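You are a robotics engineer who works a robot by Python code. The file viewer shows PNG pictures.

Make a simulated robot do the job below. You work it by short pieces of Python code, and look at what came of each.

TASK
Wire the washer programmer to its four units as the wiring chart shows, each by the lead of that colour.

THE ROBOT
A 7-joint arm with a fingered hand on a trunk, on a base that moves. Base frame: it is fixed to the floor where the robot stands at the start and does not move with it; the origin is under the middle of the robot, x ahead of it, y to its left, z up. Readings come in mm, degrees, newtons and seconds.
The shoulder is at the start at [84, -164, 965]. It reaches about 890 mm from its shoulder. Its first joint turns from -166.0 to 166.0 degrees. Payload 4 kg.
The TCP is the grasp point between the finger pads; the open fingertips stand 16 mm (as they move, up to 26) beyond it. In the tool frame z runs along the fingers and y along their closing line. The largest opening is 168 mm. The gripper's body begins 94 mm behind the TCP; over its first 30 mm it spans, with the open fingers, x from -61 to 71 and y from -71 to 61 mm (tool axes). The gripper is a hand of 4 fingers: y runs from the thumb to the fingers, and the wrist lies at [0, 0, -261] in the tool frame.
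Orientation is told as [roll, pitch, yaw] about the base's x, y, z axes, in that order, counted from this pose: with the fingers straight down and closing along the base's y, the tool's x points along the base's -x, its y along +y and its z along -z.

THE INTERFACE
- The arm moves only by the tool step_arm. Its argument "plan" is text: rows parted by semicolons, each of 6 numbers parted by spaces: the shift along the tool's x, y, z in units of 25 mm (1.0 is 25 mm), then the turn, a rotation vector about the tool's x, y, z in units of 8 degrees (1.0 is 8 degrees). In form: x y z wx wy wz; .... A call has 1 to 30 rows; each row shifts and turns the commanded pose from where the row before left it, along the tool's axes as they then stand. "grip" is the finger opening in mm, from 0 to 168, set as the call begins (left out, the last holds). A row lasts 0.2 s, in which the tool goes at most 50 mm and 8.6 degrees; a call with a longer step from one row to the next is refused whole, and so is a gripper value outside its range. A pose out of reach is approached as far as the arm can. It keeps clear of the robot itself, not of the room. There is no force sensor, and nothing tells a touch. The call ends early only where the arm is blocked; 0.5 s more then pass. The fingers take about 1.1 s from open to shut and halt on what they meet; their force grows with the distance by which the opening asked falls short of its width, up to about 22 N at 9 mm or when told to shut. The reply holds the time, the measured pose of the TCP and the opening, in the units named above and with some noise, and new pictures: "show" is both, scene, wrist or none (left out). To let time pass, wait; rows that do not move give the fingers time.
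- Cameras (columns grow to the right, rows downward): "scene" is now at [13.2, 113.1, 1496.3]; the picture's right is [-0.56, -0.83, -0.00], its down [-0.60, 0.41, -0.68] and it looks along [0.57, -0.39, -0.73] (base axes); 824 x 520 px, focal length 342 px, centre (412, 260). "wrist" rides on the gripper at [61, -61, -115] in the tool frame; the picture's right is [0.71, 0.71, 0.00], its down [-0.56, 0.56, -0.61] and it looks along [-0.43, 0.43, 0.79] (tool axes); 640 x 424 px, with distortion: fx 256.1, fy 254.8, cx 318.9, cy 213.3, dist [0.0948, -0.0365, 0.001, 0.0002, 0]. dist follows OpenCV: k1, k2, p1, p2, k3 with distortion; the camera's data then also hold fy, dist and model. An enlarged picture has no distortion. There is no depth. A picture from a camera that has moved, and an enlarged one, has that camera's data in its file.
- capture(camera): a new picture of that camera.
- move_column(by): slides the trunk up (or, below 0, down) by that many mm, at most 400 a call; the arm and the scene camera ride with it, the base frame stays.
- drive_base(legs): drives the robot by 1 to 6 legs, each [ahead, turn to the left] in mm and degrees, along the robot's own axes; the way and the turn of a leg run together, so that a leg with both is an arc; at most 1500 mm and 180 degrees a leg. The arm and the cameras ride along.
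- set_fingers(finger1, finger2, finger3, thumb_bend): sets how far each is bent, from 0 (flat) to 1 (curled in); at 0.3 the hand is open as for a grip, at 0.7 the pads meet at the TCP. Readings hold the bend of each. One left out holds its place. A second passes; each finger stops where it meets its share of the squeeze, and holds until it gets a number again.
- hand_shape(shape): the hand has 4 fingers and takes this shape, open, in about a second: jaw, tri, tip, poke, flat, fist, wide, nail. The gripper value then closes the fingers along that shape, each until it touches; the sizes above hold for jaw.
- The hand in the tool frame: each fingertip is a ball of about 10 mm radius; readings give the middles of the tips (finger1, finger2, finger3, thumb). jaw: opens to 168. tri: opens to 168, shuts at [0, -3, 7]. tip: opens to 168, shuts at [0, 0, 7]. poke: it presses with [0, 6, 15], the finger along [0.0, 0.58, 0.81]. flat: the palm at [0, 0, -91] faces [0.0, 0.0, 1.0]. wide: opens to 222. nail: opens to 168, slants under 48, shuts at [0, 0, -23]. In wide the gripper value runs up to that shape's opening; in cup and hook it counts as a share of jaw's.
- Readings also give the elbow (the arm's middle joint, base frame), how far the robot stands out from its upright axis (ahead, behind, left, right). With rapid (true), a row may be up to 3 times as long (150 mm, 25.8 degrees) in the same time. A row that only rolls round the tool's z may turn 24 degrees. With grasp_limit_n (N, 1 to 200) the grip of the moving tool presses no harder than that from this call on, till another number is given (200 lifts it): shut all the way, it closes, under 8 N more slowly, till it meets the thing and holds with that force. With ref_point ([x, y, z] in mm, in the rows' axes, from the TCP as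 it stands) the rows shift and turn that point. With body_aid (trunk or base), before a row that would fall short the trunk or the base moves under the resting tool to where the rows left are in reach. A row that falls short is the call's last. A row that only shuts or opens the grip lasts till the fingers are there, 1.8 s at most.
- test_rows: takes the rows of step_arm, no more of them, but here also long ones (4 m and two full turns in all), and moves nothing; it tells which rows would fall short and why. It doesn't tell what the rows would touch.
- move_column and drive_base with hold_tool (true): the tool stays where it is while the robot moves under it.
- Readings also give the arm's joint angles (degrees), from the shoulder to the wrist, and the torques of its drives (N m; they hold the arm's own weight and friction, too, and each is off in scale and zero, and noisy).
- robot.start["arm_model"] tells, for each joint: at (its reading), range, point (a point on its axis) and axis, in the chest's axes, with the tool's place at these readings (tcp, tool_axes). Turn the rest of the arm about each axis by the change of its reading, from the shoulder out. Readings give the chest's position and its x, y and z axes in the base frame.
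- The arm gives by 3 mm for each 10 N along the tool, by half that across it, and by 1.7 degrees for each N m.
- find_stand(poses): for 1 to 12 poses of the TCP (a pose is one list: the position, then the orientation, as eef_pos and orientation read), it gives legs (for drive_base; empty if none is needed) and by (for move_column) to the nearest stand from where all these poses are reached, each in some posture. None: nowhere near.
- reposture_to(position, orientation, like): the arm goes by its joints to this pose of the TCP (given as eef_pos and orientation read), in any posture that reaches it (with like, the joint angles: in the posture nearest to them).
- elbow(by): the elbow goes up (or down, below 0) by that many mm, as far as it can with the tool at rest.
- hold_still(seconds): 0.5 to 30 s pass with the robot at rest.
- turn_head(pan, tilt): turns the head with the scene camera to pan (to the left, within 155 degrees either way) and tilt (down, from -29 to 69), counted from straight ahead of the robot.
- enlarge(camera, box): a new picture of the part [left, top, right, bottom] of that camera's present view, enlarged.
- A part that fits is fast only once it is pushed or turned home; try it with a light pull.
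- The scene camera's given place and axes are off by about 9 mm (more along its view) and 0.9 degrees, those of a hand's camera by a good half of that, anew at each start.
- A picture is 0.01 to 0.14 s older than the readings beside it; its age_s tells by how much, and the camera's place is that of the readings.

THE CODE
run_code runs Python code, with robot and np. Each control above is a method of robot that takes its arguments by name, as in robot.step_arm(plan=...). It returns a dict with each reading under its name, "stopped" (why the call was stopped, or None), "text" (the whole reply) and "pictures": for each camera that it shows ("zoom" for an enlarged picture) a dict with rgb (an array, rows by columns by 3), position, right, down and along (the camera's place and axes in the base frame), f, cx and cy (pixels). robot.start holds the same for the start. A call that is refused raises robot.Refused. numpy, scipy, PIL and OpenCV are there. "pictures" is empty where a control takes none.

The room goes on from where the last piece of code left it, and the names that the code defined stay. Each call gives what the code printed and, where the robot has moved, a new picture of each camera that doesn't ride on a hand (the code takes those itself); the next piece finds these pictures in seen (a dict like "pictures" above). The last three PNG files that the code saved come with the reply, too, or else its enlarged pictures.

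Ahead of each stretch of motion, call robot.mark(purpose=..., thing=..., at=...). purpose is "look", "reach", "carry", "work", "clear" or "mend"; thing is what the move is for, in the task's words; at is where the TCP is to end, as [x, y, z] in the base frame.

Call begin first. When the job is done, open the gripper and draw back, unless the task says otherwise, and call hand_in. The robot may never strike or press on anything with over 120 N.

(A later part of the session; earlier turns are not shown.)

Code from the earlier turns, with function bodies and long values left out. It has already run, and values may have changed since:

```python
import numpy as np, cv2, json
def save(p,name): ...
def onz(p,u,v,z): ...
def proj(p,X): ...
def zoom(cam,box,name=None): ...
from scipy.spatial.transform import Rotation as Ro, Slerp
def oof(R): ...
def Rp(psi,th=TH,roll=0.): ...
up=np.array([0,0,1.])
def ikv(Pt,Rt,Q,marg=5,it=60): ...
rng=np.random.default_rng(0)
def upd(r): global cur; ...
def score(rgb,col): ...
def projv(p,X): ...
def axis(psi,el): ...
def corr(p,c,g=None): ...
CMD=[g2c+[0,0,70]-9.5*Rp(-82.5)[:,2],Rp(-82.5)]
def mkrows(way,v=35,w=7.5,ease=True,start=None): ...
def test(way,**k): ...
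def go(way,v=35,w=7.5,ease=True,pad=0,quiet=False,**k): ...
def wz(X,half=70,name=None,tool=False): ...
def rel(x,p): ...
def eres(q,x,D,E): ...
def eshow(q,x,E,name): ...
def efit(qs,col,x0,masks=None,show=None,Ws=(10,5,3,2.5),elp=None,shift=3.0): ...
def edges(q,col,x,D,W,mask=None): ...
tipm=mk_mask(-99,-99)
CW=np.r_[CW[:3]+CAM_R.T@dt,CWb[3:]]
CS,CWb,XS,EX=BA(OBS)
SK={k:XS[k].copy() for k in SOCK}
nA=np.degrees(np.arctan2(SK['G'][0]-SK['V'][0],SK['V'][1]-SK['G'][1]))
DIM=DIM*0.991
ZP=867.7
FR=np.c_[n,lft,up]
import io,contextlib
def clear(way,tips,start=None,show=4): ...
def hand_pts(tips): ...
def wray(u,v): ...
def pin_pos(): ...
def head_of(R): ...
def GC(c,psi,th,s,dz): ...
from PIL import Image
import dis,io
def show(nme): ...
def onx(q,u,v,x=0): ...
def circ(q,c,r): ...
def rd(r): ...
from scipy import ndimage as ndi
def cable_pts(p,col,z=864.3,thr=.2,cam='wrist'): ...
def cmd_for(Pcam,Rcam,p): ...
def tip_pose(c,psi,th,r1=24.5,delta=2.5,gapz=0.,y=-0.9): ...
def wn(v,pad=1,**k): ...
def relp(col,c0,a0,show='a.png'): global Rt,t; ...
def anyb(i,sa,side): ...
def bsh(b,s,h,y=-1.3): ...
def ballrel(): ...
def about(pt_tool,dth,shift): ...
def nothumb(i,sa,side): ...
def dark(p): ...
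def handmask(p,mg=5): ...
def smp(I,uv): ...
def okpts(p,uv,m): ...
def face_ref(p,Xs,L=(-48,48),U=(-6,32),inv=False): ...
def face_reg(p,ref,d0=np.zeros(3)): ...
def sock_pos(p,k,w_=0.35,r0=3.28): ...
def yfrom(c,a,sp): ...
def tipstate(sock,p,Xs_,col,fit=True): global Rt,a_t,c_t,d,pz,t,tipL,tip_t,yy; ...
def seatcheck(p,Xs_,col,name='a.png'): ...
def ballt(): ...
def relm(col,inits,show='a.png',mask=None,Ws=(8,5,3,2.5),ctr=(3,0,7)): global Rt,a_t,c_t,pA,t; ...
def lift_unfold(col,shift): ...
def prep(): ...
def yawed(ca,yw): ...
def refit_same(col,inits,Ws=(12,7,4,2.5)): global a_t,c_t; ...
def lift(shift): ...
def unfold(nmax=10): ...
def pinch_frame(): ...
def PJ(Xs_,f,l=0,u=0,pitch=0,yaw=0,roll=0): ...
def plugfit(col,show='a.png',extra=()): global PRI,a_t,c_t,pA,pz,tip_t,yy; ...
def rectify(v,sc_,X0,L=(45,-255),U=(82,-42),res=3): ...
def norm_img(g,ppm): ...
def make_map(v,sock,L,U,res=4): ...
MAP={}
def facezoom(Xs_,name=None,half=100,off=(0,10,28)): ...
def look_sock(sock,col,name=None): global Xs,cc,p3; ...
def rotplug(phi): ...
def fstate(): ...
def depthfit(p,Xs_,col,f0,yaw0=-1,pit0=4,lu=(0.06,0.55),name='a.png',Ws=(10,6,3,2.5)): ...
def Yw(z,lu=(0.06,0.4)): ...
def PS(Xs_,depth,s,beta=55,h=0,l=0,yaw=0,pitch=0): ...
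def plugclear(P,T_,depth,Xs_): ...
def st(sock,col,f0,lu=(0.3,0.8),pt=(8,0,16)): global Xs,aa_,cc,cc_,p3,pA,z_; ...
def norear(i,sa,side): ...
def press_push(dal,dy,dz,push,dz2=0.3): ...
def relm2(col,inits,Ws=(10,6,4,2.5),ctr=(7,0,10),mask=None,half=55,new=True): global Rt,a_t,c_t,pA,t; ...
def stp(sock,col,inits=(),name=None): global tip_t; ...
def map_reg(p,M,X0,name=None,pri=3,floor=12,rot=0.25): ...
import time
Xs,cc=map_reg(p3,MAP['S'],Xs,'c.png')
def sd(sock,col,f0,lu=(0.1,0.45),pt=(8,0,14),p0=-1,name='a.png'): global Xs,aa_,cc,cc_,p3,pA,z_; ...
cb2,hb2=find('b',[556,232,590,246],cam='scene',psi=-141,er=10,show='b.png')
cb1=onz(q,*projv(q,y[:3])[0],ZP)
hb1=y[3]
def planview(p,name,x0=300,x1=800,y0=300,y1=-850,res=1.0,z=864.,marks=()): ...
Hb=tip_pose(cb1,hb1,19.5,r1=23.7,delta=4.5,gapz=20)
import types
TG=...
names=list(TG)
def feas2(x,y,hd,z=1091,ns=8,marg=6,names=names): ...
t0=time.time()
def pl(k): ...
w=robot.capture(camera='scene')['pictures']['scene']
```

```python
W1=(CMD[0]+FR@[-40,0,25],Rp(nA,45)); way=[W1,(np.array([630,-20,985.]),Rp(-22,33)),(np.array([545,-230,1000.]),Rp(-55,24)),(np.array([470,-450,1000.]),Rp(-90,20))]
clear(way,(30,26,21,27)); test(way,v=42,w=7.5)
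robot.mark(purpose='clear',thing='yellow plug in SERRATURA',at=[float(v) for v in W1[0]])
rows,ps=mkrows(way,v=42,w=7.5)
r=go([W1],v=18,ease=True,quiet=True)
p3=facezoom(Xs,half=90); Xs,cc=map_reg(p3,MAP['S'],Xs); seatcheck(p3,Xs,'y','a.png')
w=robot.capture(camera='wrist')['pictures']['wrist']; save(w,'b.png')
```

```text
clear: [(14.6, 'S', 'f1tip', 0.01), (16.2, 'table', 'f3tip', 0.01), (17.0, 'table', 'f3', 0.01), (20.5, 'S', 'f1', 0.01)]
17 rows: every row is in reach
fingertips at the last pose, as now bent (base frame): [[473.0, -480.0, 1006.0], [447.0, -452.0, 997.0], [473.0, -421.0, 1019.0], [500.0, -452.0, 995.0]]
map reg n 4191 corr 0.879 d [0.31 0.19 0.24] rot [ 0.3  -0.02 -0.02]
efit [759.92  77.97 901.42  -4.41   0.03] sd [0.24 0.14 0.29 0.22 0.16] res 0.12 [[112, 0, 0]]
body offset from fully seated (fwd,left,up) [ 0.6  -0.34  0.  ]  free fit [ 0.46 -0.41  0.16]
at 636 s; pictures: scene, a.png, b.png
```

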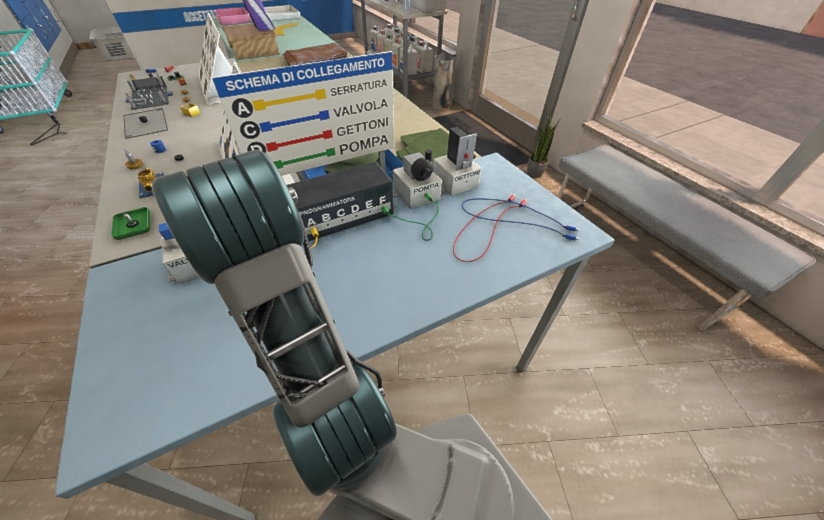

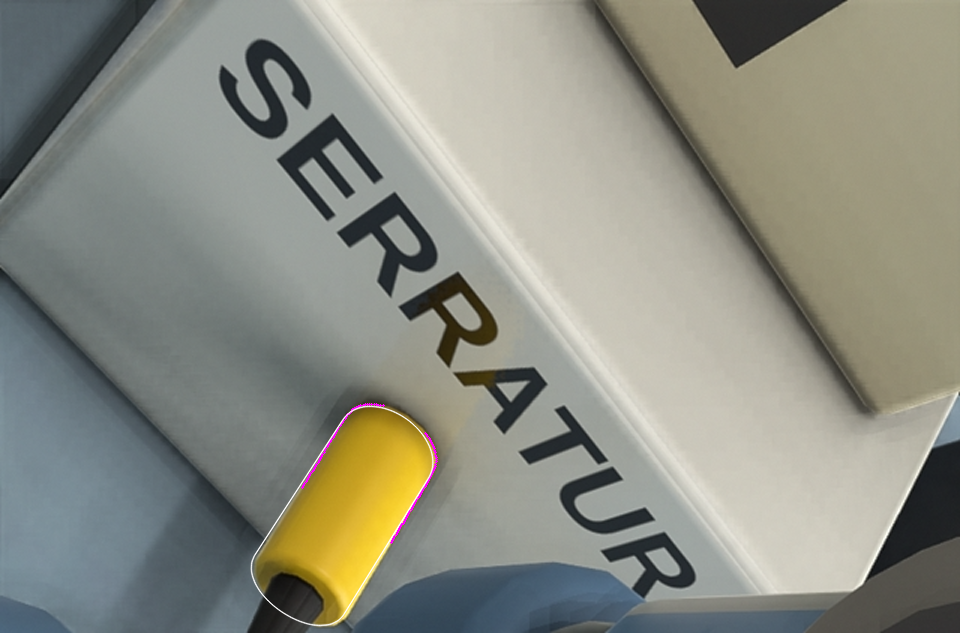

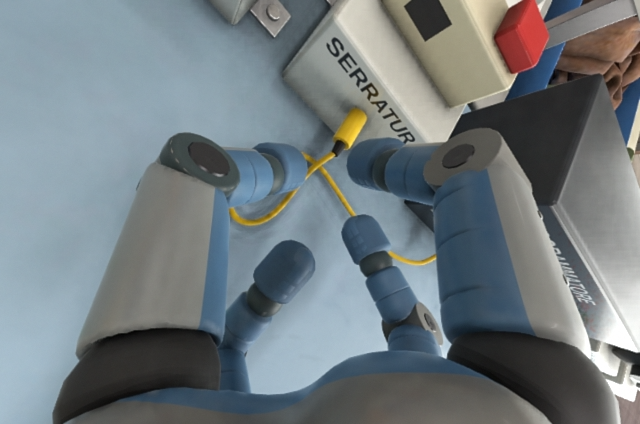

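```python
robot.mark(purpose='reach',thing='far blue plug',at=[float(v) for v in Hb[0]])
r=go(way[1:],v=45,w=8)
r=upd(robot.drive_base(legs=[[0.0,-71.6],[230.0,0.0],[0.0,56.6]],hold_tool=True)); print(r['text'])
```

```text
t 639.1 err [ 1.2  1.  -2. ] [ 0.2   0.47 -0.27] q [8.3, 42.2, 25.3, 85.7, 21.2, 51.9, 111.4] 
 bend [0.6, 0.6, 0.73, 0.62] tips [-0.5, 29.8, 5.6] [0.1, -27.3, 7.3] chest z 1091.6
clock: 662.7
eef_pos: [470.0, -452.9, 1000.3]
orientation: [0.5, 20.1, 89.8]
finger_gap: 25.2
shape: fingers
bend: [0.6, 0.6, 0.73, 0.62]
fingertips: [[29.3, 0.0, 7.0], [-0.5, 29.8, 5.6], [-21.2, -0.2, -25.7], [0.1, -27.3, 7.3]]
joint angles: [-21.7, 38.2, -14.3, 134.4, 25.4, 46.5, 127.7]
joint torques: [0.79, 0.73, -4.92, -5.93, 0.44, -0.58, -0.08]
elbow: [270.3, -199.8, 1352.7]
trunk travel left (down, up): [-575.0, 15.0]
robot x, y, heading: [76.1, -219.5, -15.3]
stands out: [535.0, 258.0, 267.0, 267.0]
chest position: [71.2, -216.5, 1091.1]
chest axes: [[0.9638, -0.2665, -0.0001], [0.2665, 0.9638, -0.0001], [0.0001, 0.0001, 1.0]]
head pan, tilt: [-34.3, 46.8]
at 663 s; pictures: scene
```

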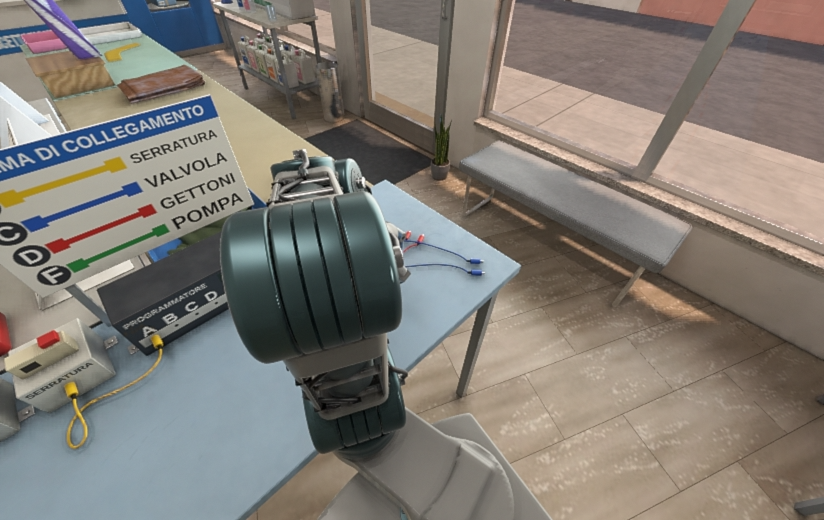

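```python
sc_=robot.capture(camera='scene')['pictures']['scene']
def scene_find(col,c,hd,name='a.png',half=18):
    sc_=robot.capture(camera='scene')['pictures']['scene']; u,v=proj(corr(sc_,CS),np.array(c,float))
    zz=zoom('scene',[u-half,v-half*.63,u+half+1,v+half*.63+1]); q=corr(zz,CS); S_=score(zz['rgb'],col); sc=q['f']/((np.array(c)-q['position'])@q['along'])
    m=ndi.binary_erosion(S_>.2,iterations=int(3.2*sc)); lab,k=ndi.label(m); cs=np.array(ndi.center_of_mass(m,lab,range(1,k+1)))[:,::-1]
    uv=cs[np.argmin(np.linalg.norm(cs-projv(q,np.array(c,float))[0],axis=1))]; X=onz(q,*uv,ZP); best=None
    for dp in (-12,0,12):
        try:
            with contextlib.redirect_stdout(io.StringIO()): y=efit([q],col,np.r_[X,hd+dp,0],[tipm],Ws=(22,11,6,3),elp=(0,.03))
            E=edges(q,col,y,DIM,3,tipm); s_=(np.abs(eres(q,y,DIM,E))<.8).sum()-2*abs(y[2]-ZP)
        except Exception as e: continue
        if best is None or s_>best[0]: best=(s_,y,E)
    y=best[1]; eshow(q,y,best[2],name); c=onz(q,*projv(q,y[:3])[0],ZP); print(col,'on table',c,'heading %.1f'%y[3],'fit z %.1f'%y[2]); return c,y[3]
cb1n,hb1n=scene_find('b',cb1,hb1,'a.png'); cb2n,hb2n=scene_find('b',cb2,hb2,'b.png'); print(cb1n-cb1,cb2n-cb2)
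print(np.array(cur['eef_pos'])-CMD[0])
Hb=tip_pose(cb1n,hb1n,19.5,r1=23.7,delta=4.5,gapz=20); Hb0=tip_pose(cb1n,hb1n,19.3,r1=24,delta=-5,gapz=-7)
way=[(np.array([425,-630,955.]),Rp(-128,19.5)),Hb]
test(way+[Hb0],v=30,w=7)
```

```text
b on table [ 395.08 -711.73  867.7 ] heading -142.7 fit z 866.8
b on table [ 370.17 -679.17  867.7 ] heading -142.7 fit z 868.4
[0.99 0.27 0.  ] [0.23 0.47 0.  ]
[ 0.  -2.9  0.3]
12 rows: every row is in reach
fingertips at the last pose, as now bent (base frame): [[373.0, -727.0, 880.0], [378.0, -686.0, 871.0], [420.0, -692.0, 894.0], [412.0, -732.0, 870.0]]
at 663 s; pictures: scene, a.png, b.png
```

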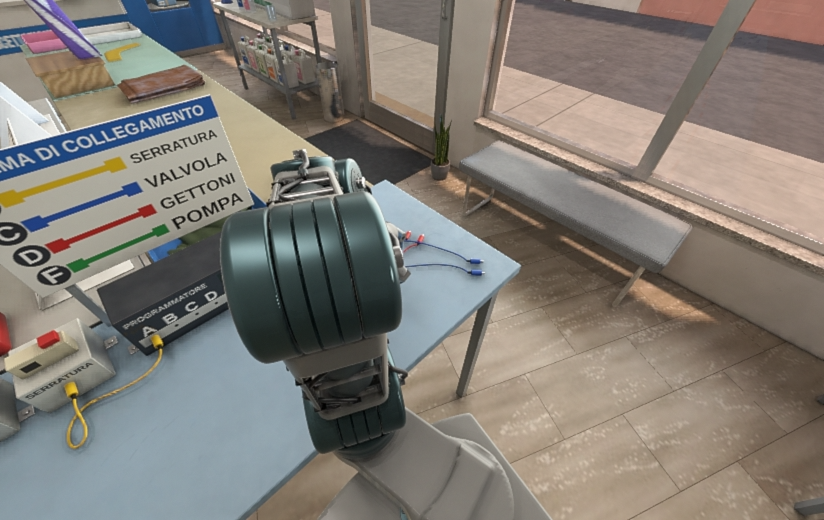

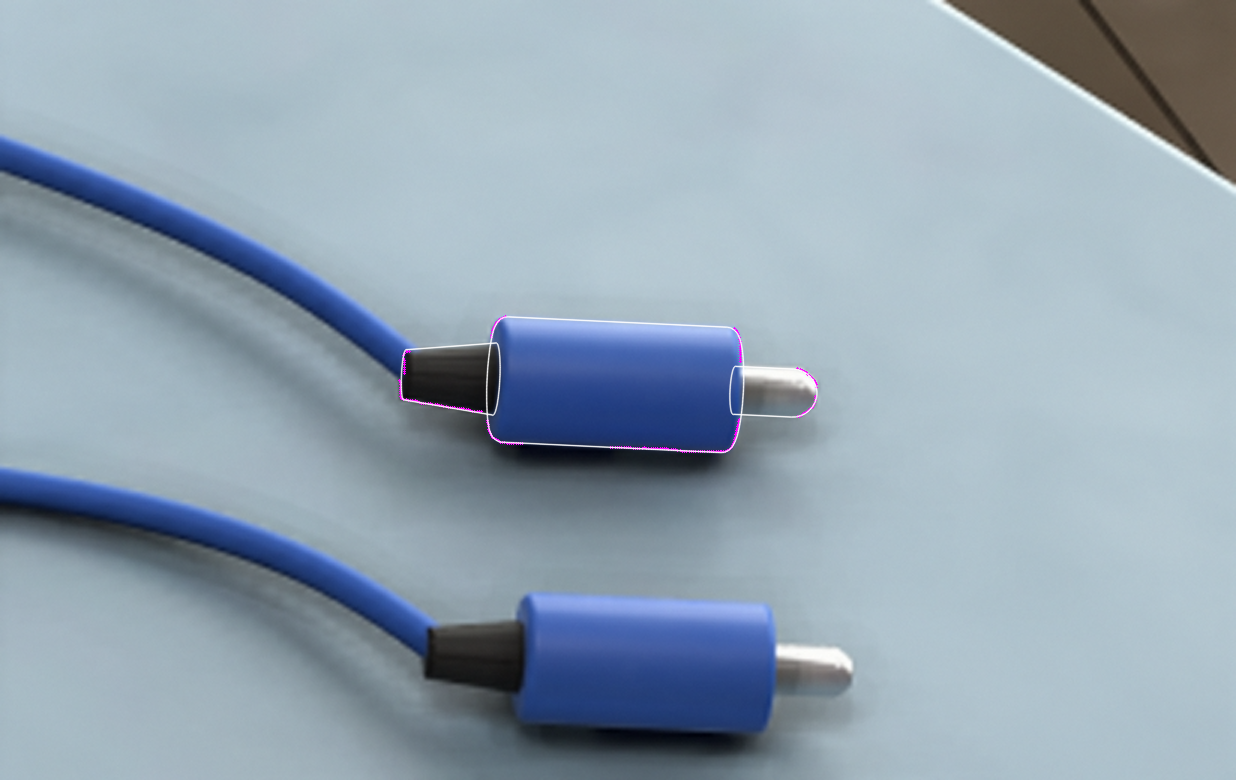

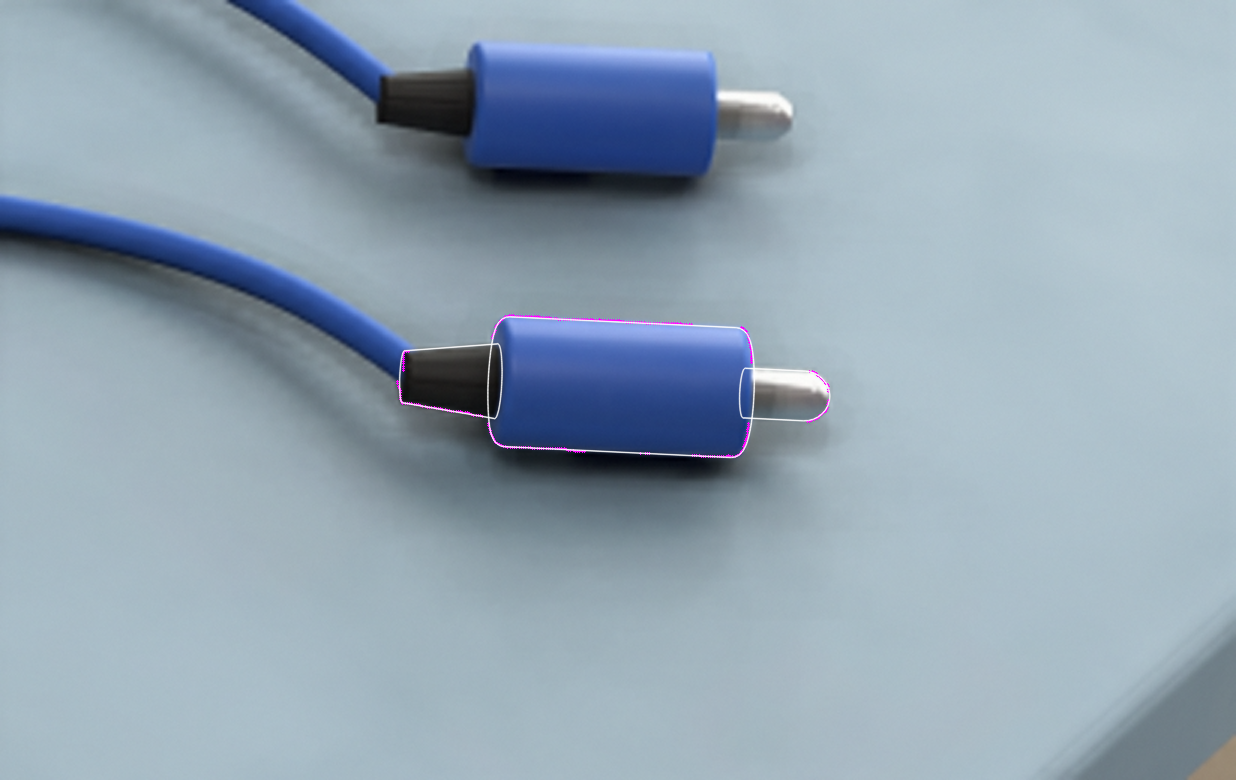

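```python
cb1,hb1,cb2,hb2=cb1n,hb1n,cb2n,hb2n
CMD[0]=CMD[0]+[-0.5,-2,0]
r=go(way,v=28,w=7,pad=1); rd(r)
p=wz(cb1+[0,0,2],60,'b.png')
S_=score(p['rgb'],'b'); Image.fromarray(np.clip(128+S_*300,0,255).astype(np.uint8)).save('c.png')
q=corr(p,CW); x=efit([q],'b',np.r_[cb1+[0,0,2],hb1,0],[tipm],Ws=(30,16,8,4,2.5),elp=(0,.05),show=['a.png']); rel(x,p)
```

```text
t 665.6 err [-1.55  2.13  0.11] [ 0.04  0.41 -0.2 ] q [4.2, 37.2, 31.7, 97.4, 29.1, 45.9, 154.0] 
 bend [0.6, 0.6, 0.73, 0.62] tips [-0.5, 29.8, 5.6] [0.1, -25.9, 7.7] chest z 1091.1
665.6 fingers [0.6, 0.6, 0.73, 0.62] [[29.3, 0.0, 7.0], [-0.5, 29.8, 5.6], [-21.2, -0.2, -25.7], [0.1, -25.9, 7.7]] 25.2
efit [ 397.07 -710.48  868.96 -142.54    0.01] sd [0.02 0.03 0.09 0.04 0.04] res 0.16 [[297, 31, 99]]
 in tool [ 1.03 -3.22 37.91] axis [ 0.94 -0.01  0.34] fwd 22.6 up -21.1
at 666 s; pictures: scene, b.png, c.png, a.png
```

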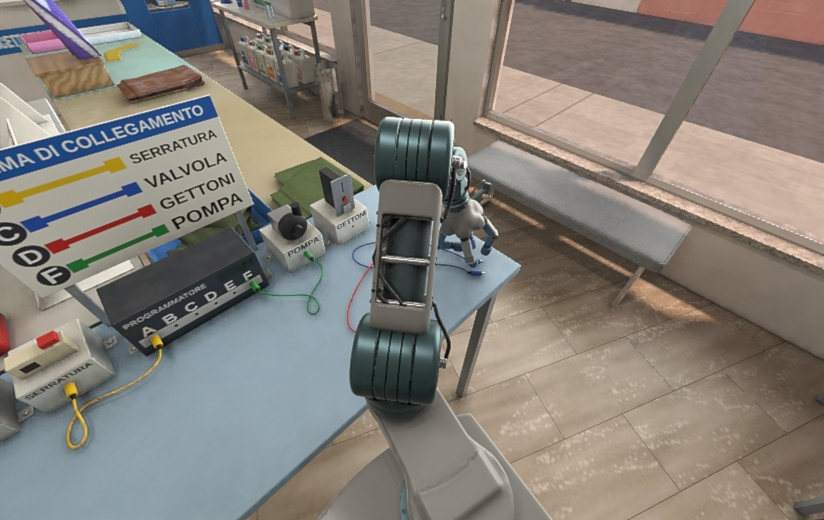

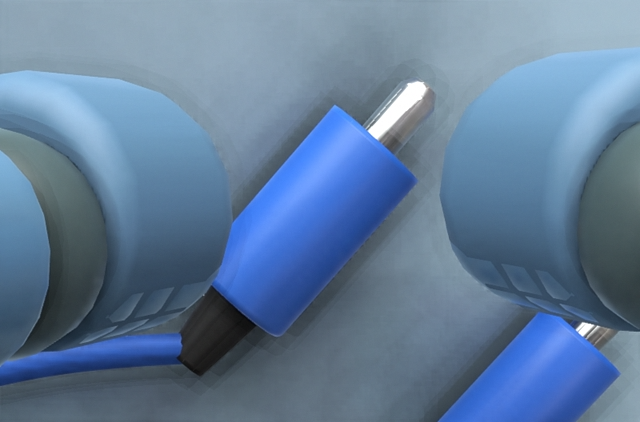

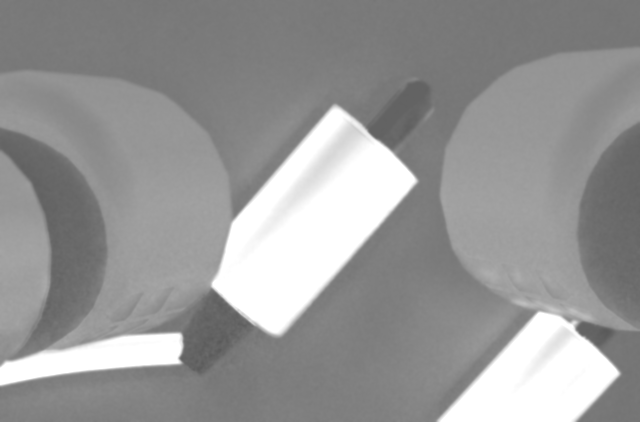

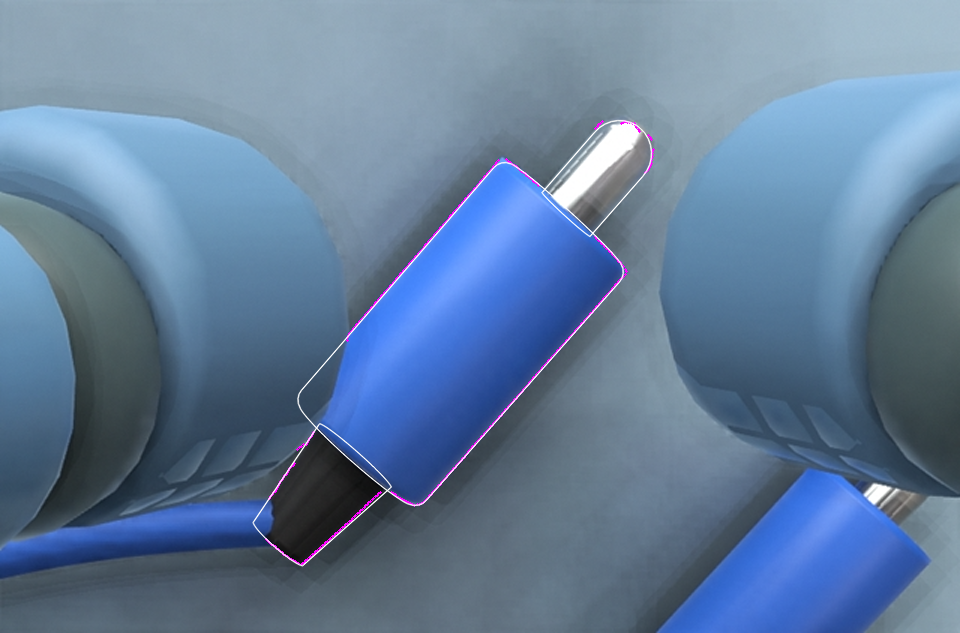

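```python
r=upd(robot.set_fingers(finger1=0.638,finger2=0.668,thumb_bend=0.668)); rd(r)
W_=cmd_for(*tip_pose(x[:3],x[3],19.3,r1=24.3,delta=5.0,gapz=1.0,y=-0.6),p)
r=go([W_],v=6,w=2.5,pad=1); rd(r)
relm2('b',[bsh(19,s,h,y) for s in (14,16) for h in (7,9.5) for y in (0.5,-1.5)],Ws=(14,8,4,2.5)); ballt()
```

```text
666.5 fingers [0.63, 0.66, 0.73, 0.66] [[23.6, 0.6, 7.2], [0.3, 18.6, 6.9], [-21.2, -0.2, -25.7], [-0.4, -18.0, 6.3]] 15.2
t 667.8 err [-4.93  0.89  1.65] [ 0.2   0.6  -0.52] q [4.1, 37.6, 34.1, 97.6, 27.3, 43.8, 155.8] 
 bend [0.63, 0.66, 0.73, 0.66] tips [0.3, 18.6, 6.9] [-0.4, -18.0, 6.3] chest z 1091.1
667.8 fingers [0.63, 0.66, 0.73, 0.66] [[23.6, 0.6, 7.2], [0.3, 18.6, 6.9], [-21.2, -0.2, -25.7], [-0.4, -18.0, 6.3]] 15.2
 score 264 beta 18.8 s 13.1 h 8.8 y -1.0 ay -0.01 world [ 395.46 -713.14  869.07 -142.46    0.59]
 score 264 beta 18.8 s 13.1 h 8.8 y -1.0 ay -0.01 world [ 395.46 -713.14  869.07 -142.46    0.59]
 score 264 beta 18.8 s 13.1 h 8.8 y -1.0 ay -0.01 world [ 395.46 -713.14  869.07 -142.46    0.59]
lean 19.4 ball: along 9.1 up 16.3 | pinch: along -13.2 up 8.6 | plug y -1.0
at 668 s; pictures: scene, a.png
```

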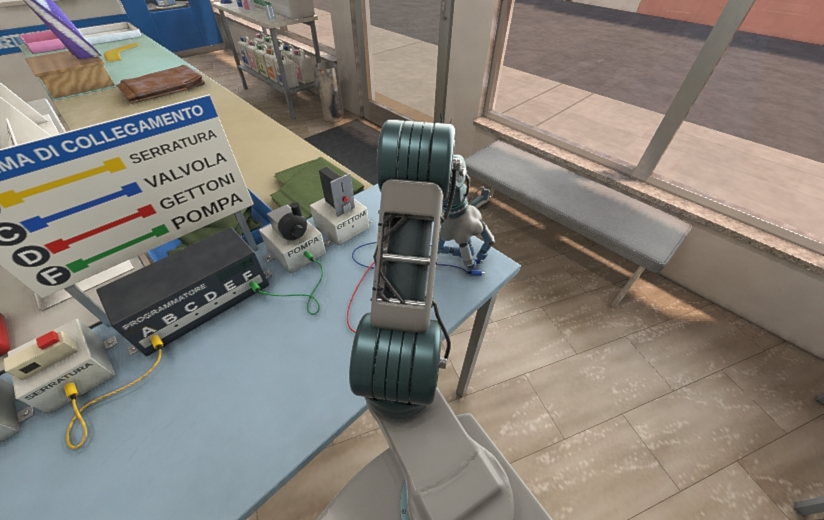

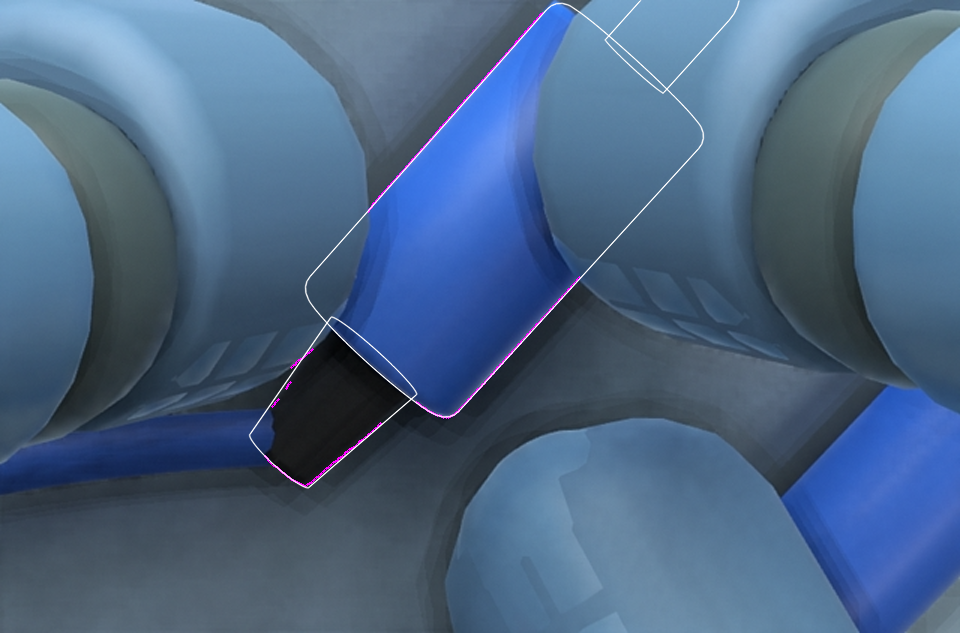

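```python
hd=-142.5; a_=axis(hd,0); l_=np.cross(up,a_); tq0=np.array(cur['joint torques'])
press_push(-1.6,-0.3,7.1,5.5,dz2=0.3)
TIPS=[(16,11.5,4),(20,13,4),(20,10.6,2.7),(26,10,1),(31,9,-1),(36,8.3,-2.5)]
relm2('b',[bsh(b,s,h,-0.5) for b,s,h in TIPS],Ws=(14,8,4,2.5),mask=norear); ballt()
```

```text
669.7 fingers [0.65, 0.66, 0.73, 0.66] [[22.5, 0.3, 4.3], [0.3, 18.6, 6.9], [-21.2, -0.2, -25.7], [-0.4, -18.0, 6.3]] 13.0
None dq [ 0.78  0.07  3.06  1.49 -0.47  0.22  0.  ] err [-0.53  0.09  3.24]
 score 247 beta 15.9 s 9.9 h 4.4 y -0.2 ay -0.02 world [ 398.53 -712.39  869.14 -141.16    3.14]
 score 230 beta 18.5 s 11.8 h 4.3 y -0.1 ay -0.01 world [ 397.11 -713.31  868.79 -142.07    0.5 ]
 score 230 beta 18.5 s 11.8 h 4.3 y -0.1 ay -0.01 world [ 397.11 -713.31  868.79 -142.08    0.47]
lean 19.0 ball: along 10.3 up 13.8 | pinch: along -10.1 up 3.9 | plug y -0.2
at 670 s; pictures: scene, a.png
```

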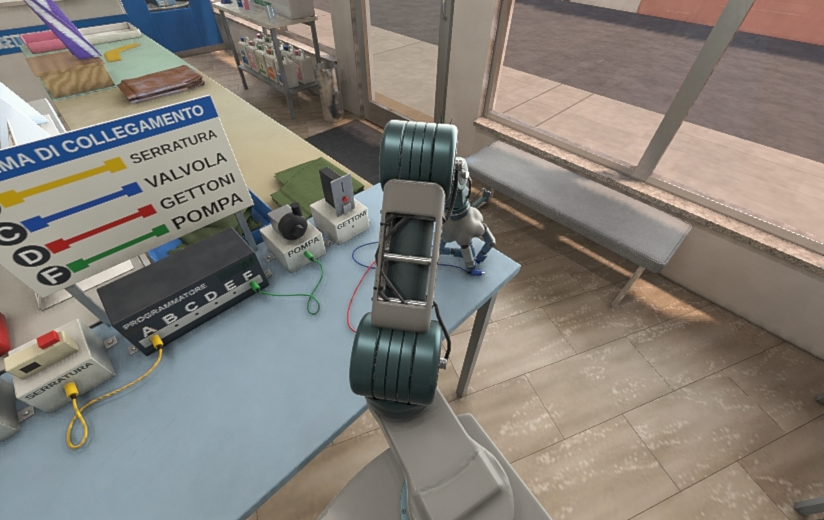

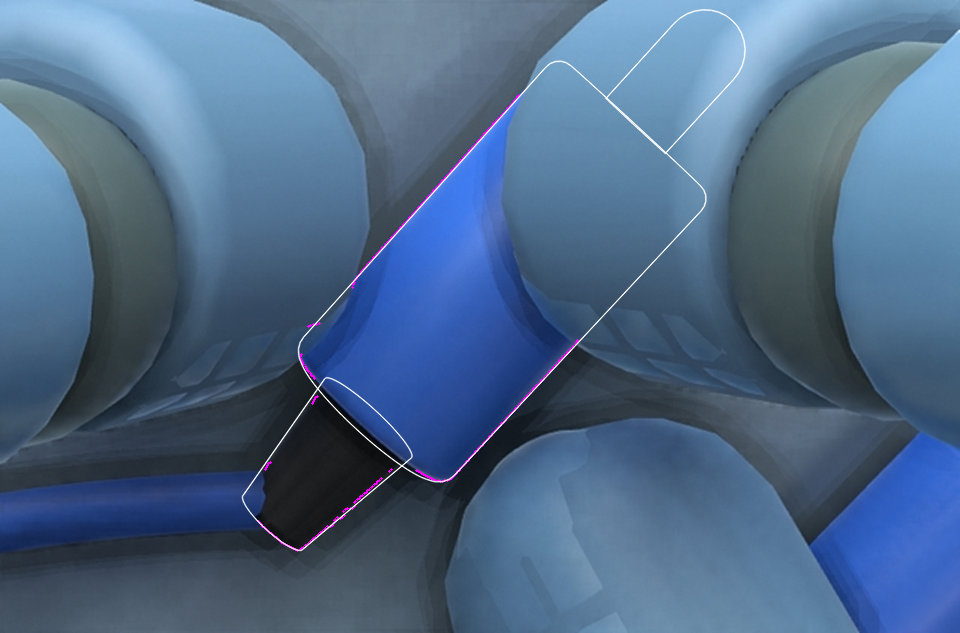

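```python
def tipmore(d,dz,col,dy=0):
    r=go([about([24.5,0,7],0,d*a_-dz*up+dy*CMD[1][:,1])],v=1.7,pad=1,quiet=True); rd(r); print('dq',np.array(r['joint torques'])-tq0,'err',np.array(r['eef_pos'])-CMD[0])
    relm2(col,[bsh(b,s,h,-0.3) for b,s,h in ((17,8,3),(20,10.6,2.7),(26,10,0.5),(31,9,-1),(35,8.5,-2.5),(39,8,-3))],Ws=(12,7,4,2.5),mask=norear); ballt()
tipmore(3.2,0.4,'b')
```

```text
670.8 fingers [0.66, 0.66, 0.73, 0.66] [[18.8, 0.2, 4.2], [0.3, 18.6, 6.9], [-21.2, -0.2, -25.7], [-0.4, -18.0, 6.3]] 11.6
dq [ 0.96  0.13  2.96  1.26 -0.35  0.19 -0.02] err [-2.69  0.44  3.44]
 score 237 beta 16.6 s 6.9 h 4.1 y -0.4 ay -0.02 world [ 396.6  -711.73  870.29 -141.43    2.26]
 score 201 beta 19.0 s 8.8 h 4.1 y -0.2 ay -0.01 world [ 395.14 -712.68  869.95 -142.27   -0.1 ]
lean 18.9 ball: along 9.8 up 12.5 | pinch: along -7.1 up 3.8 | plug y -0.4
at 671 s; pictures: scene, a.png
```

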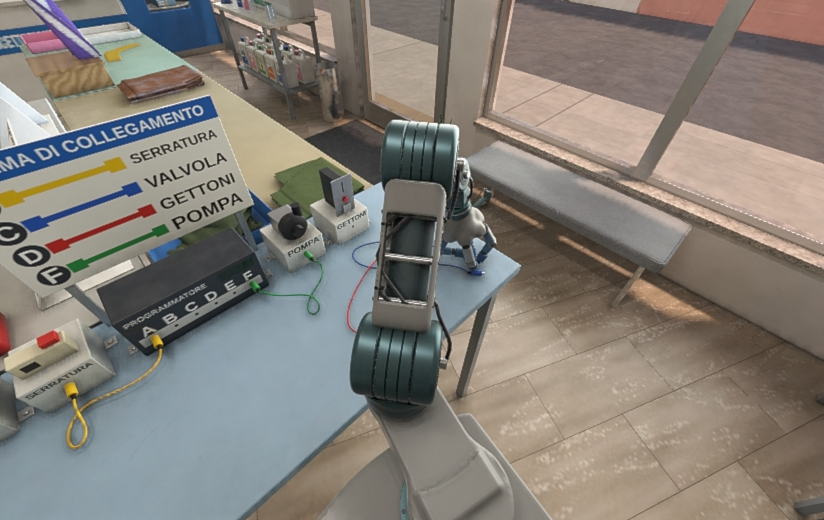

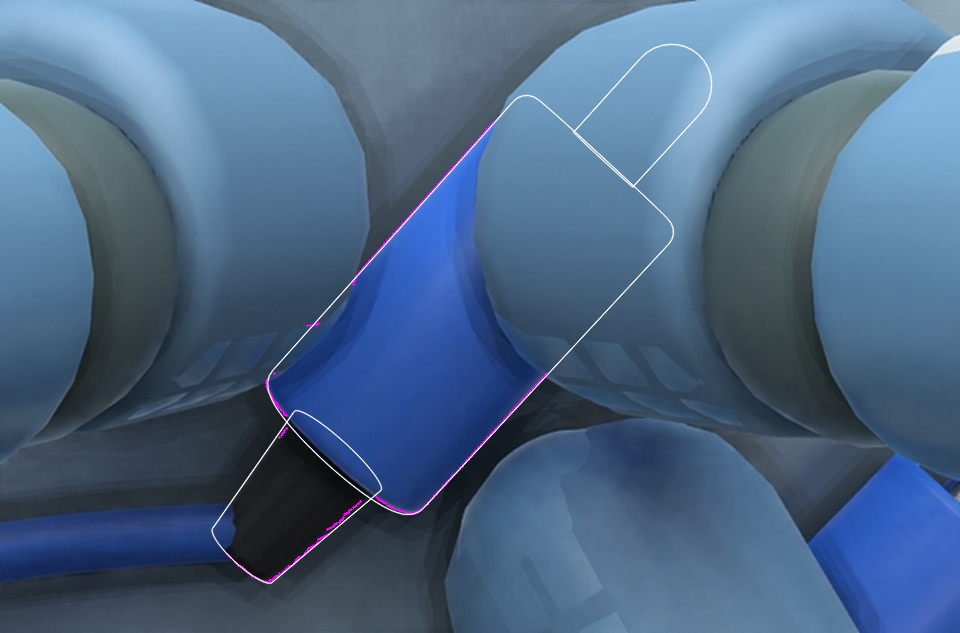

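```python
tipmore(0.2,-1.3,'b')
```

```text
671.3 fingers [0.66, 0.66, 0.73, 0.66] [[18.8, 0.2, 4.2], [0.3, 18.6, 6.9], [-21.2, -0.2, -25.7], [-0.4, -18.0, 6.3]] 11.5
dq [ 0.8  -0.03  2.42  0.7  -0.34  0.25 -0.06] err [-2.73  0.26  2.04]
 score 196 beta 20.3 s 8.3 h 3.8 y -0.2 ay 0.00 world [ 395.39 -712.66  869.9  -142.85   -1.48]
 score 196 beta 20.7 s 8.6 h 3.7 y -0.3 ay 0.01 world [ 395.16 -712.88  869.98 -143.09   -1.89]
lean 18.9 ball: along 8.7 up 12.8 | pinch: along -8.2 up 4.0 | plug y -0.2
at 671 s; pictures: scene, a.png
```

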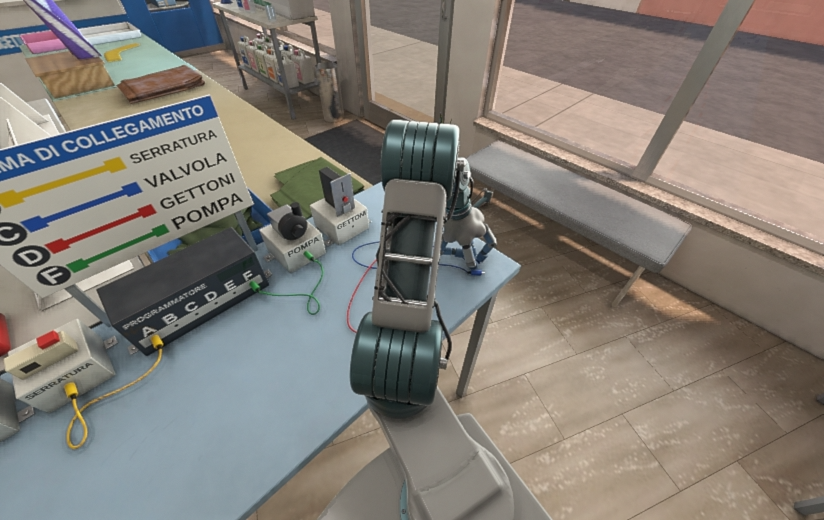

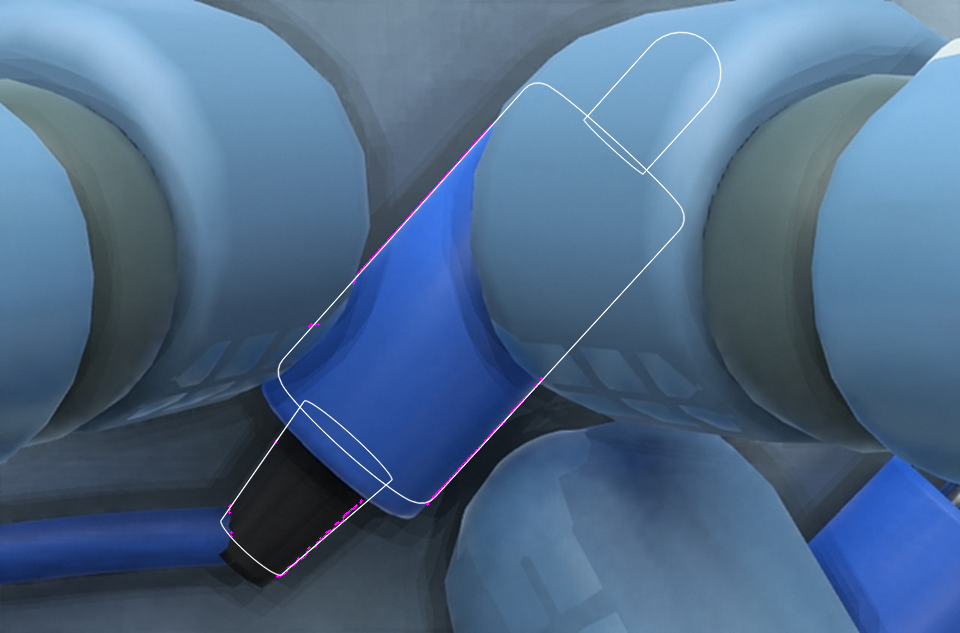

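```python
W1=(CMD[0]+5*up-1*a_,CMD[1]); W2=about([24.5,0,7],0.7,6.3*up-7.8*a_)
r=go([W1,W2],v=5,pad=0,grasp_limit_n=200,quiet=True)
r=upd(robot.set_fingers(finger1=0.605)); rd(r)
r=upd(robot.set_fingers(finger1=0.636)); rd(r); print('err',np.array(r['eef_pos'])-CMD[0])
relm2('b',[bsh(19,s,h,y) for s in (13,15) for h in (7.5,9.5) for y in (0,-1.5)],Ws=(14,8,4,2.5)); ballt()
```

```text
673.4 fingers [0.6, 0.66, 0.73, 0.66] [[29.5, 0.2, 7.3], [0.3, 18.6, 6.9], [-21.2, -0.2, -25.7], [-0.4, -18.0, 6.3]] 19.8
674.3 fingers [0.63, 0.66, 0.73, 0.66] [[23.6, 0.0, 6.9], [0.3, 18.6, 6.9], [-21.2, -0.2, -25.7], [-0.4, -18.0, 6.3]] 15.0
err [-2.21  0.42  0.95]
 score 258 beta 18.7 s 14.1 h 7.9 y -0.5 ay -0.00 world [ 396.91 -711.77  870.   -142.36    0.47]
 score 258 beta 18.7 s 14.1 h 7.9 y -0.5 ay -0.00 world [ 396.91 -711.77  870.   -142.37    0.46]
 score 258 beta 18.7 s 14.1 h 7.9 y -0.5 ay -0.00 world [ 396.91 -711.77  870.01 -142.36    0.48]
lean 19.1 ball: along 8.1 up 15.6 | pinch: along -14.2 up 7.8 | plug y -0.5
at 674 s; pictures: scene, a.png
```

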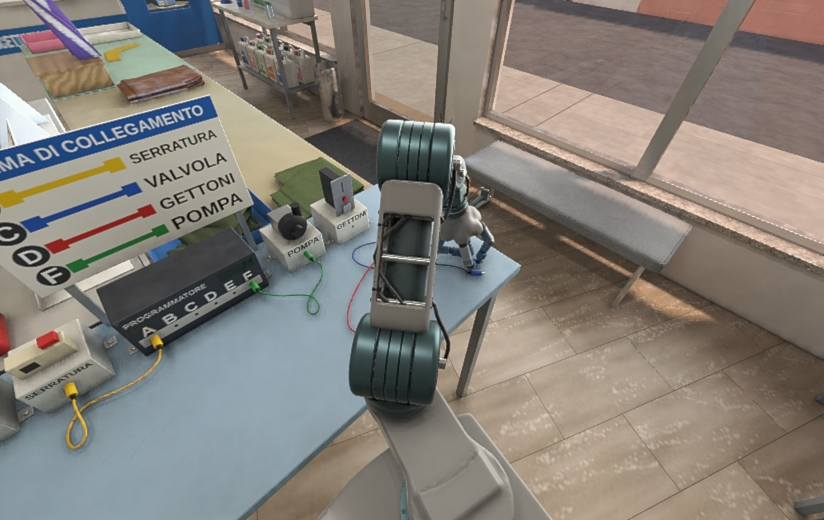

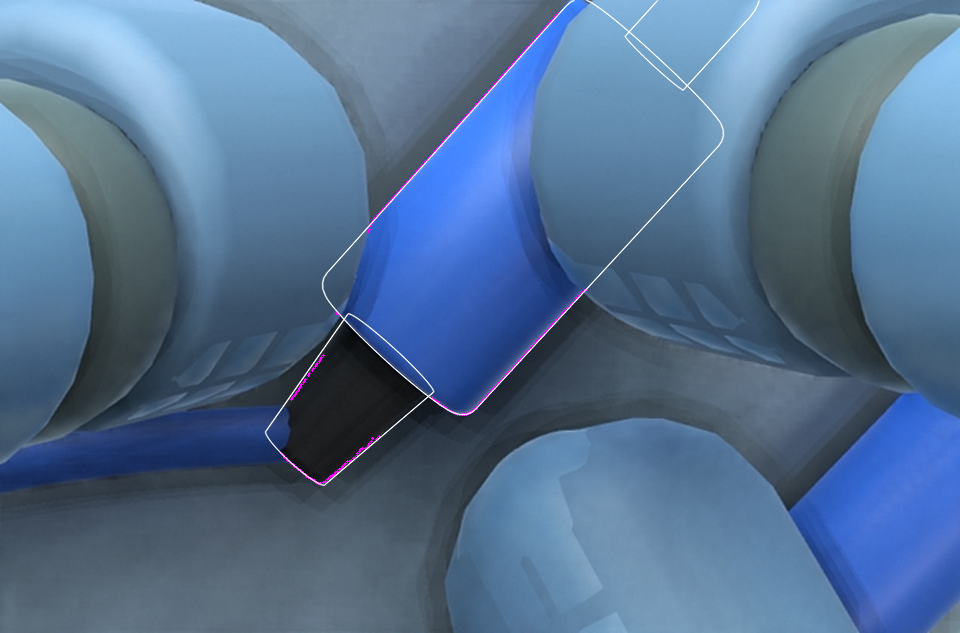

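```python
tq0=np.array(cur['joint torques'])
press_push(0.3,0.0,5.4,5.0,dz2=0.3)
def nrb(i,sa,side): return np.ones(len(sa),bool) if i!=1 else np.zeros(len(sa),bool)
relm2('b',[bsh(b,s,h,-0.5) for b,s,h in TIPS],Ws=(14,8,4,2.5),mask=nrb); ballt()
```

```text
676.1 fingers [0.65, 0.66, 0.73, 0.66] [[22.1, 0.4, 4.9], [0.3, 18.6, 6.9], [-21.2, -0.2, -25.7], [-0.4, -18.0, 6.3]] 12.9
None dq [ 0.71  0.53  1.77  1.52 -0.11  0.26 -0.03] err [-1.42 -0.36  1.34]
 score 267 beta 21.2 s 10.1 h 2.8 y -0.8 ay -0.01 world [ 397.27 -711.69  871.22 -142.06   -2.34]
 score 267 beta 21.2 s 10.1 h 2.8 y -0.8 ay -0.01 world [ 397.27 -711.69  871.22 -142.06   -2.34]
 score 260 beta 21.9 s 11.9 h 3.0 y -0.7 ay -0.01 world [ 395.82 -712.63  870.77 -142.09   -3.03]
lean 18.8 ball: along 10.2 up 12.3 | pinch: along -10.0 up 3.2 | plug y -0.8
at 676 s; pictures: scene, a.png
```

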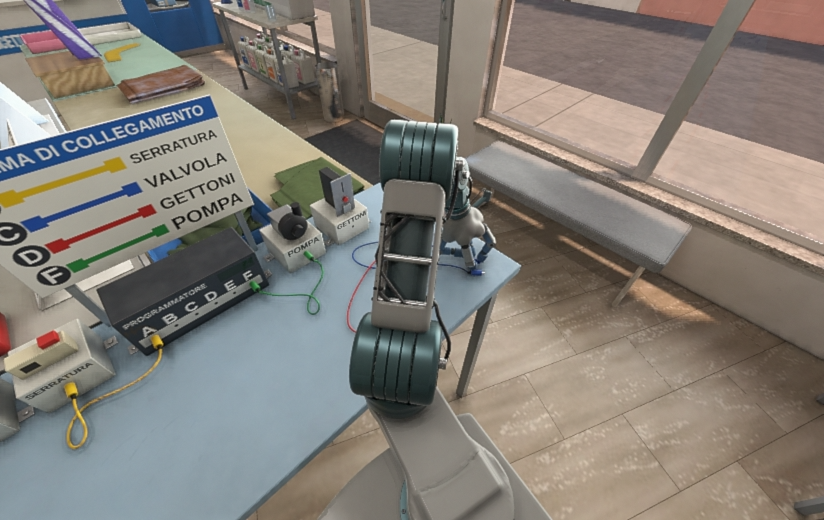

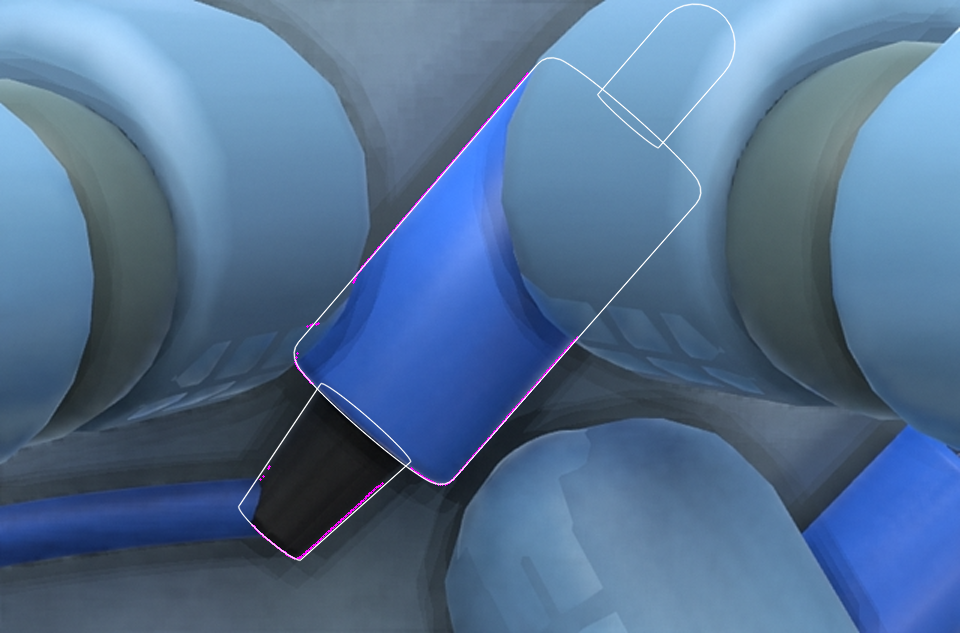

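```python
def tipmore(d,dz,col,dy=0):
    r=go([about([24.5,0,7],0,d*a_-dz*up+dy*CMD[1][:,1])],v=1.7,pad=1,quiet=True); rd(r); print('dq',np.array(r['joint torques'])-tq0,'err',np.array(r['eef_pos'])-CMD[0])
    relm2(col,[bsh(b,s,h,-0.6) for b,s,h in ((17,7,3.5),(20,8.5,2.7),(26,9,0.5),(31,8.5,-1),(35,8,-2.2),(39,7.5,-3))],Ws=(12,7,4,2.5),mask=nrb); ballt()
tipmore(2.4,0.1,'b')
```

```text
677.1 fingers [0.65, 0.66, 0.73, 0.66] [[20.7, 0.1, 4.7], [0.3, 18.6, 6.9], [-21.2, -0.2, -25.7], [-0.4, -18.0, 6.3]] 12.1
dq [ 0.75  0.39  1.86  0.99 -0.29  0.07  0.02] err [-1.01  1.2   2.34]
 score 262 beta 22.4 s 8.3 h 3.0 y -0.2 ay -0.00 world [ 395.9  -711.63  870.93 -142.38   -3.6 ]
 score 260 beta 22.5 s 8.3 h 3.0 y -0.2 ay -0.00 world [ 395.9  -711.62  870.92 -142.38   -3.63]
 score 260 beta 22.5 s 8.3 h 3.0 y -0.2 ay -0.00 world [ 395.9  -711.62  870.92 -142.38   -3.63]
lean 18.8 ball: along 10.8 up 12.4 | pinch: along -8.1 up 3.5 | plug y -0.2
at 677 s; pictures: scene, a.png
```

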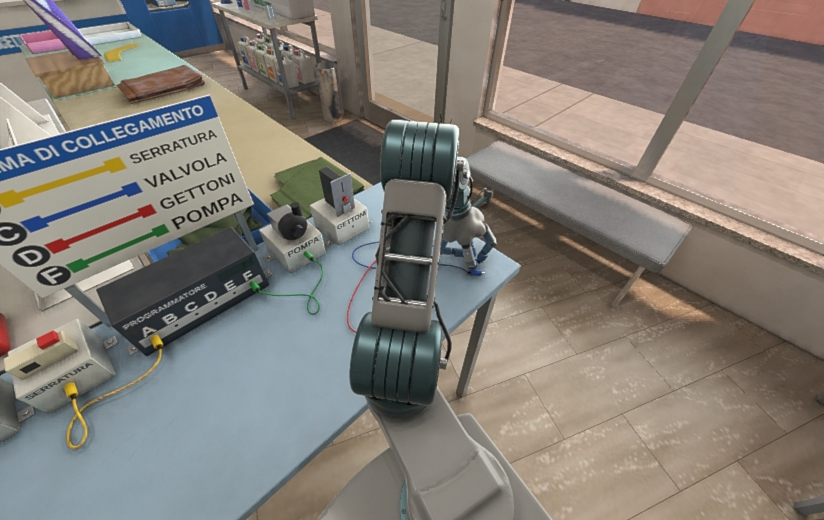

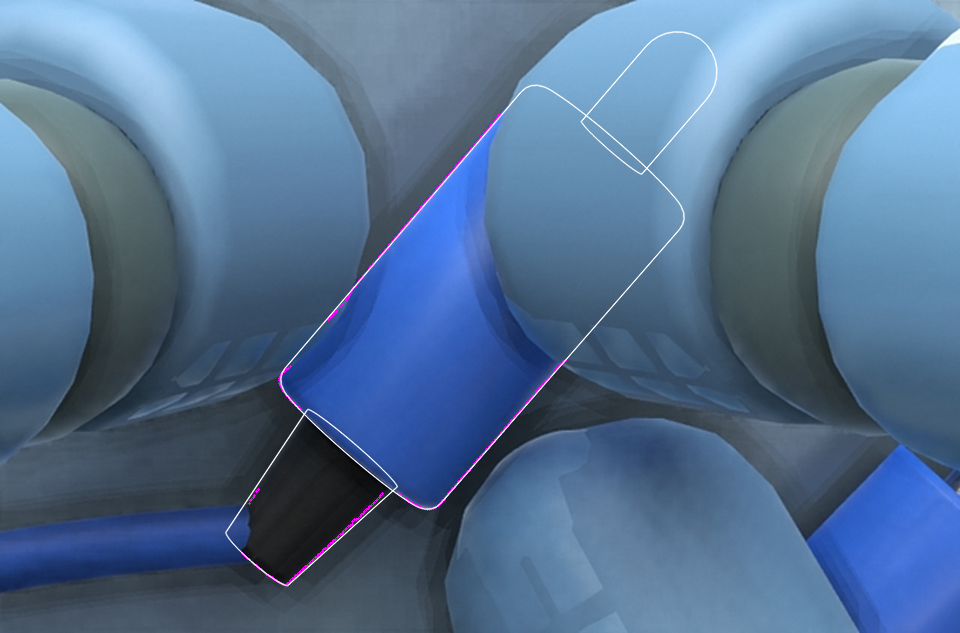

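```python
tipmore(2.0,-0.4,'b')
```

```text
677.8 fingers [0.66, 0.66, 0.73, 0.66] [[19.3, -0.1, 5.0], [0.3, 18.6, 6.9], [-21.2, -0.2, -25.7], [-0.4, -18.0, 6.3]] 11.5
dq [ 0.5   0.24  1.18  0.62 -0.25  0.05  0.04] err [0.47 1.21 1.64]
 score 286 beta 23.8 s 7.3 h 3.0 y 0.0 ay -0.00 world [ 396.82 -711.3   870.18 -142.58   -4.99]
 score 286 beta 23.8 s 7.3 h 3.0 y 0.0 ay -0.00 world [ 396.82 -711.3   870.18 -142.58   -4.99]
 score 265 beta 19.9 s 7.3 h 3.4 y -0.0 ay -0.03 world [ 396.7  -711.43  870.26 -140.83   -1.1 ]
lean 18.8 ball: along 10.6 up 11.8 | pinch: along -7.0 up 3.7 | plug y 0.0
at 678 s; pictures: scene, a.png
```

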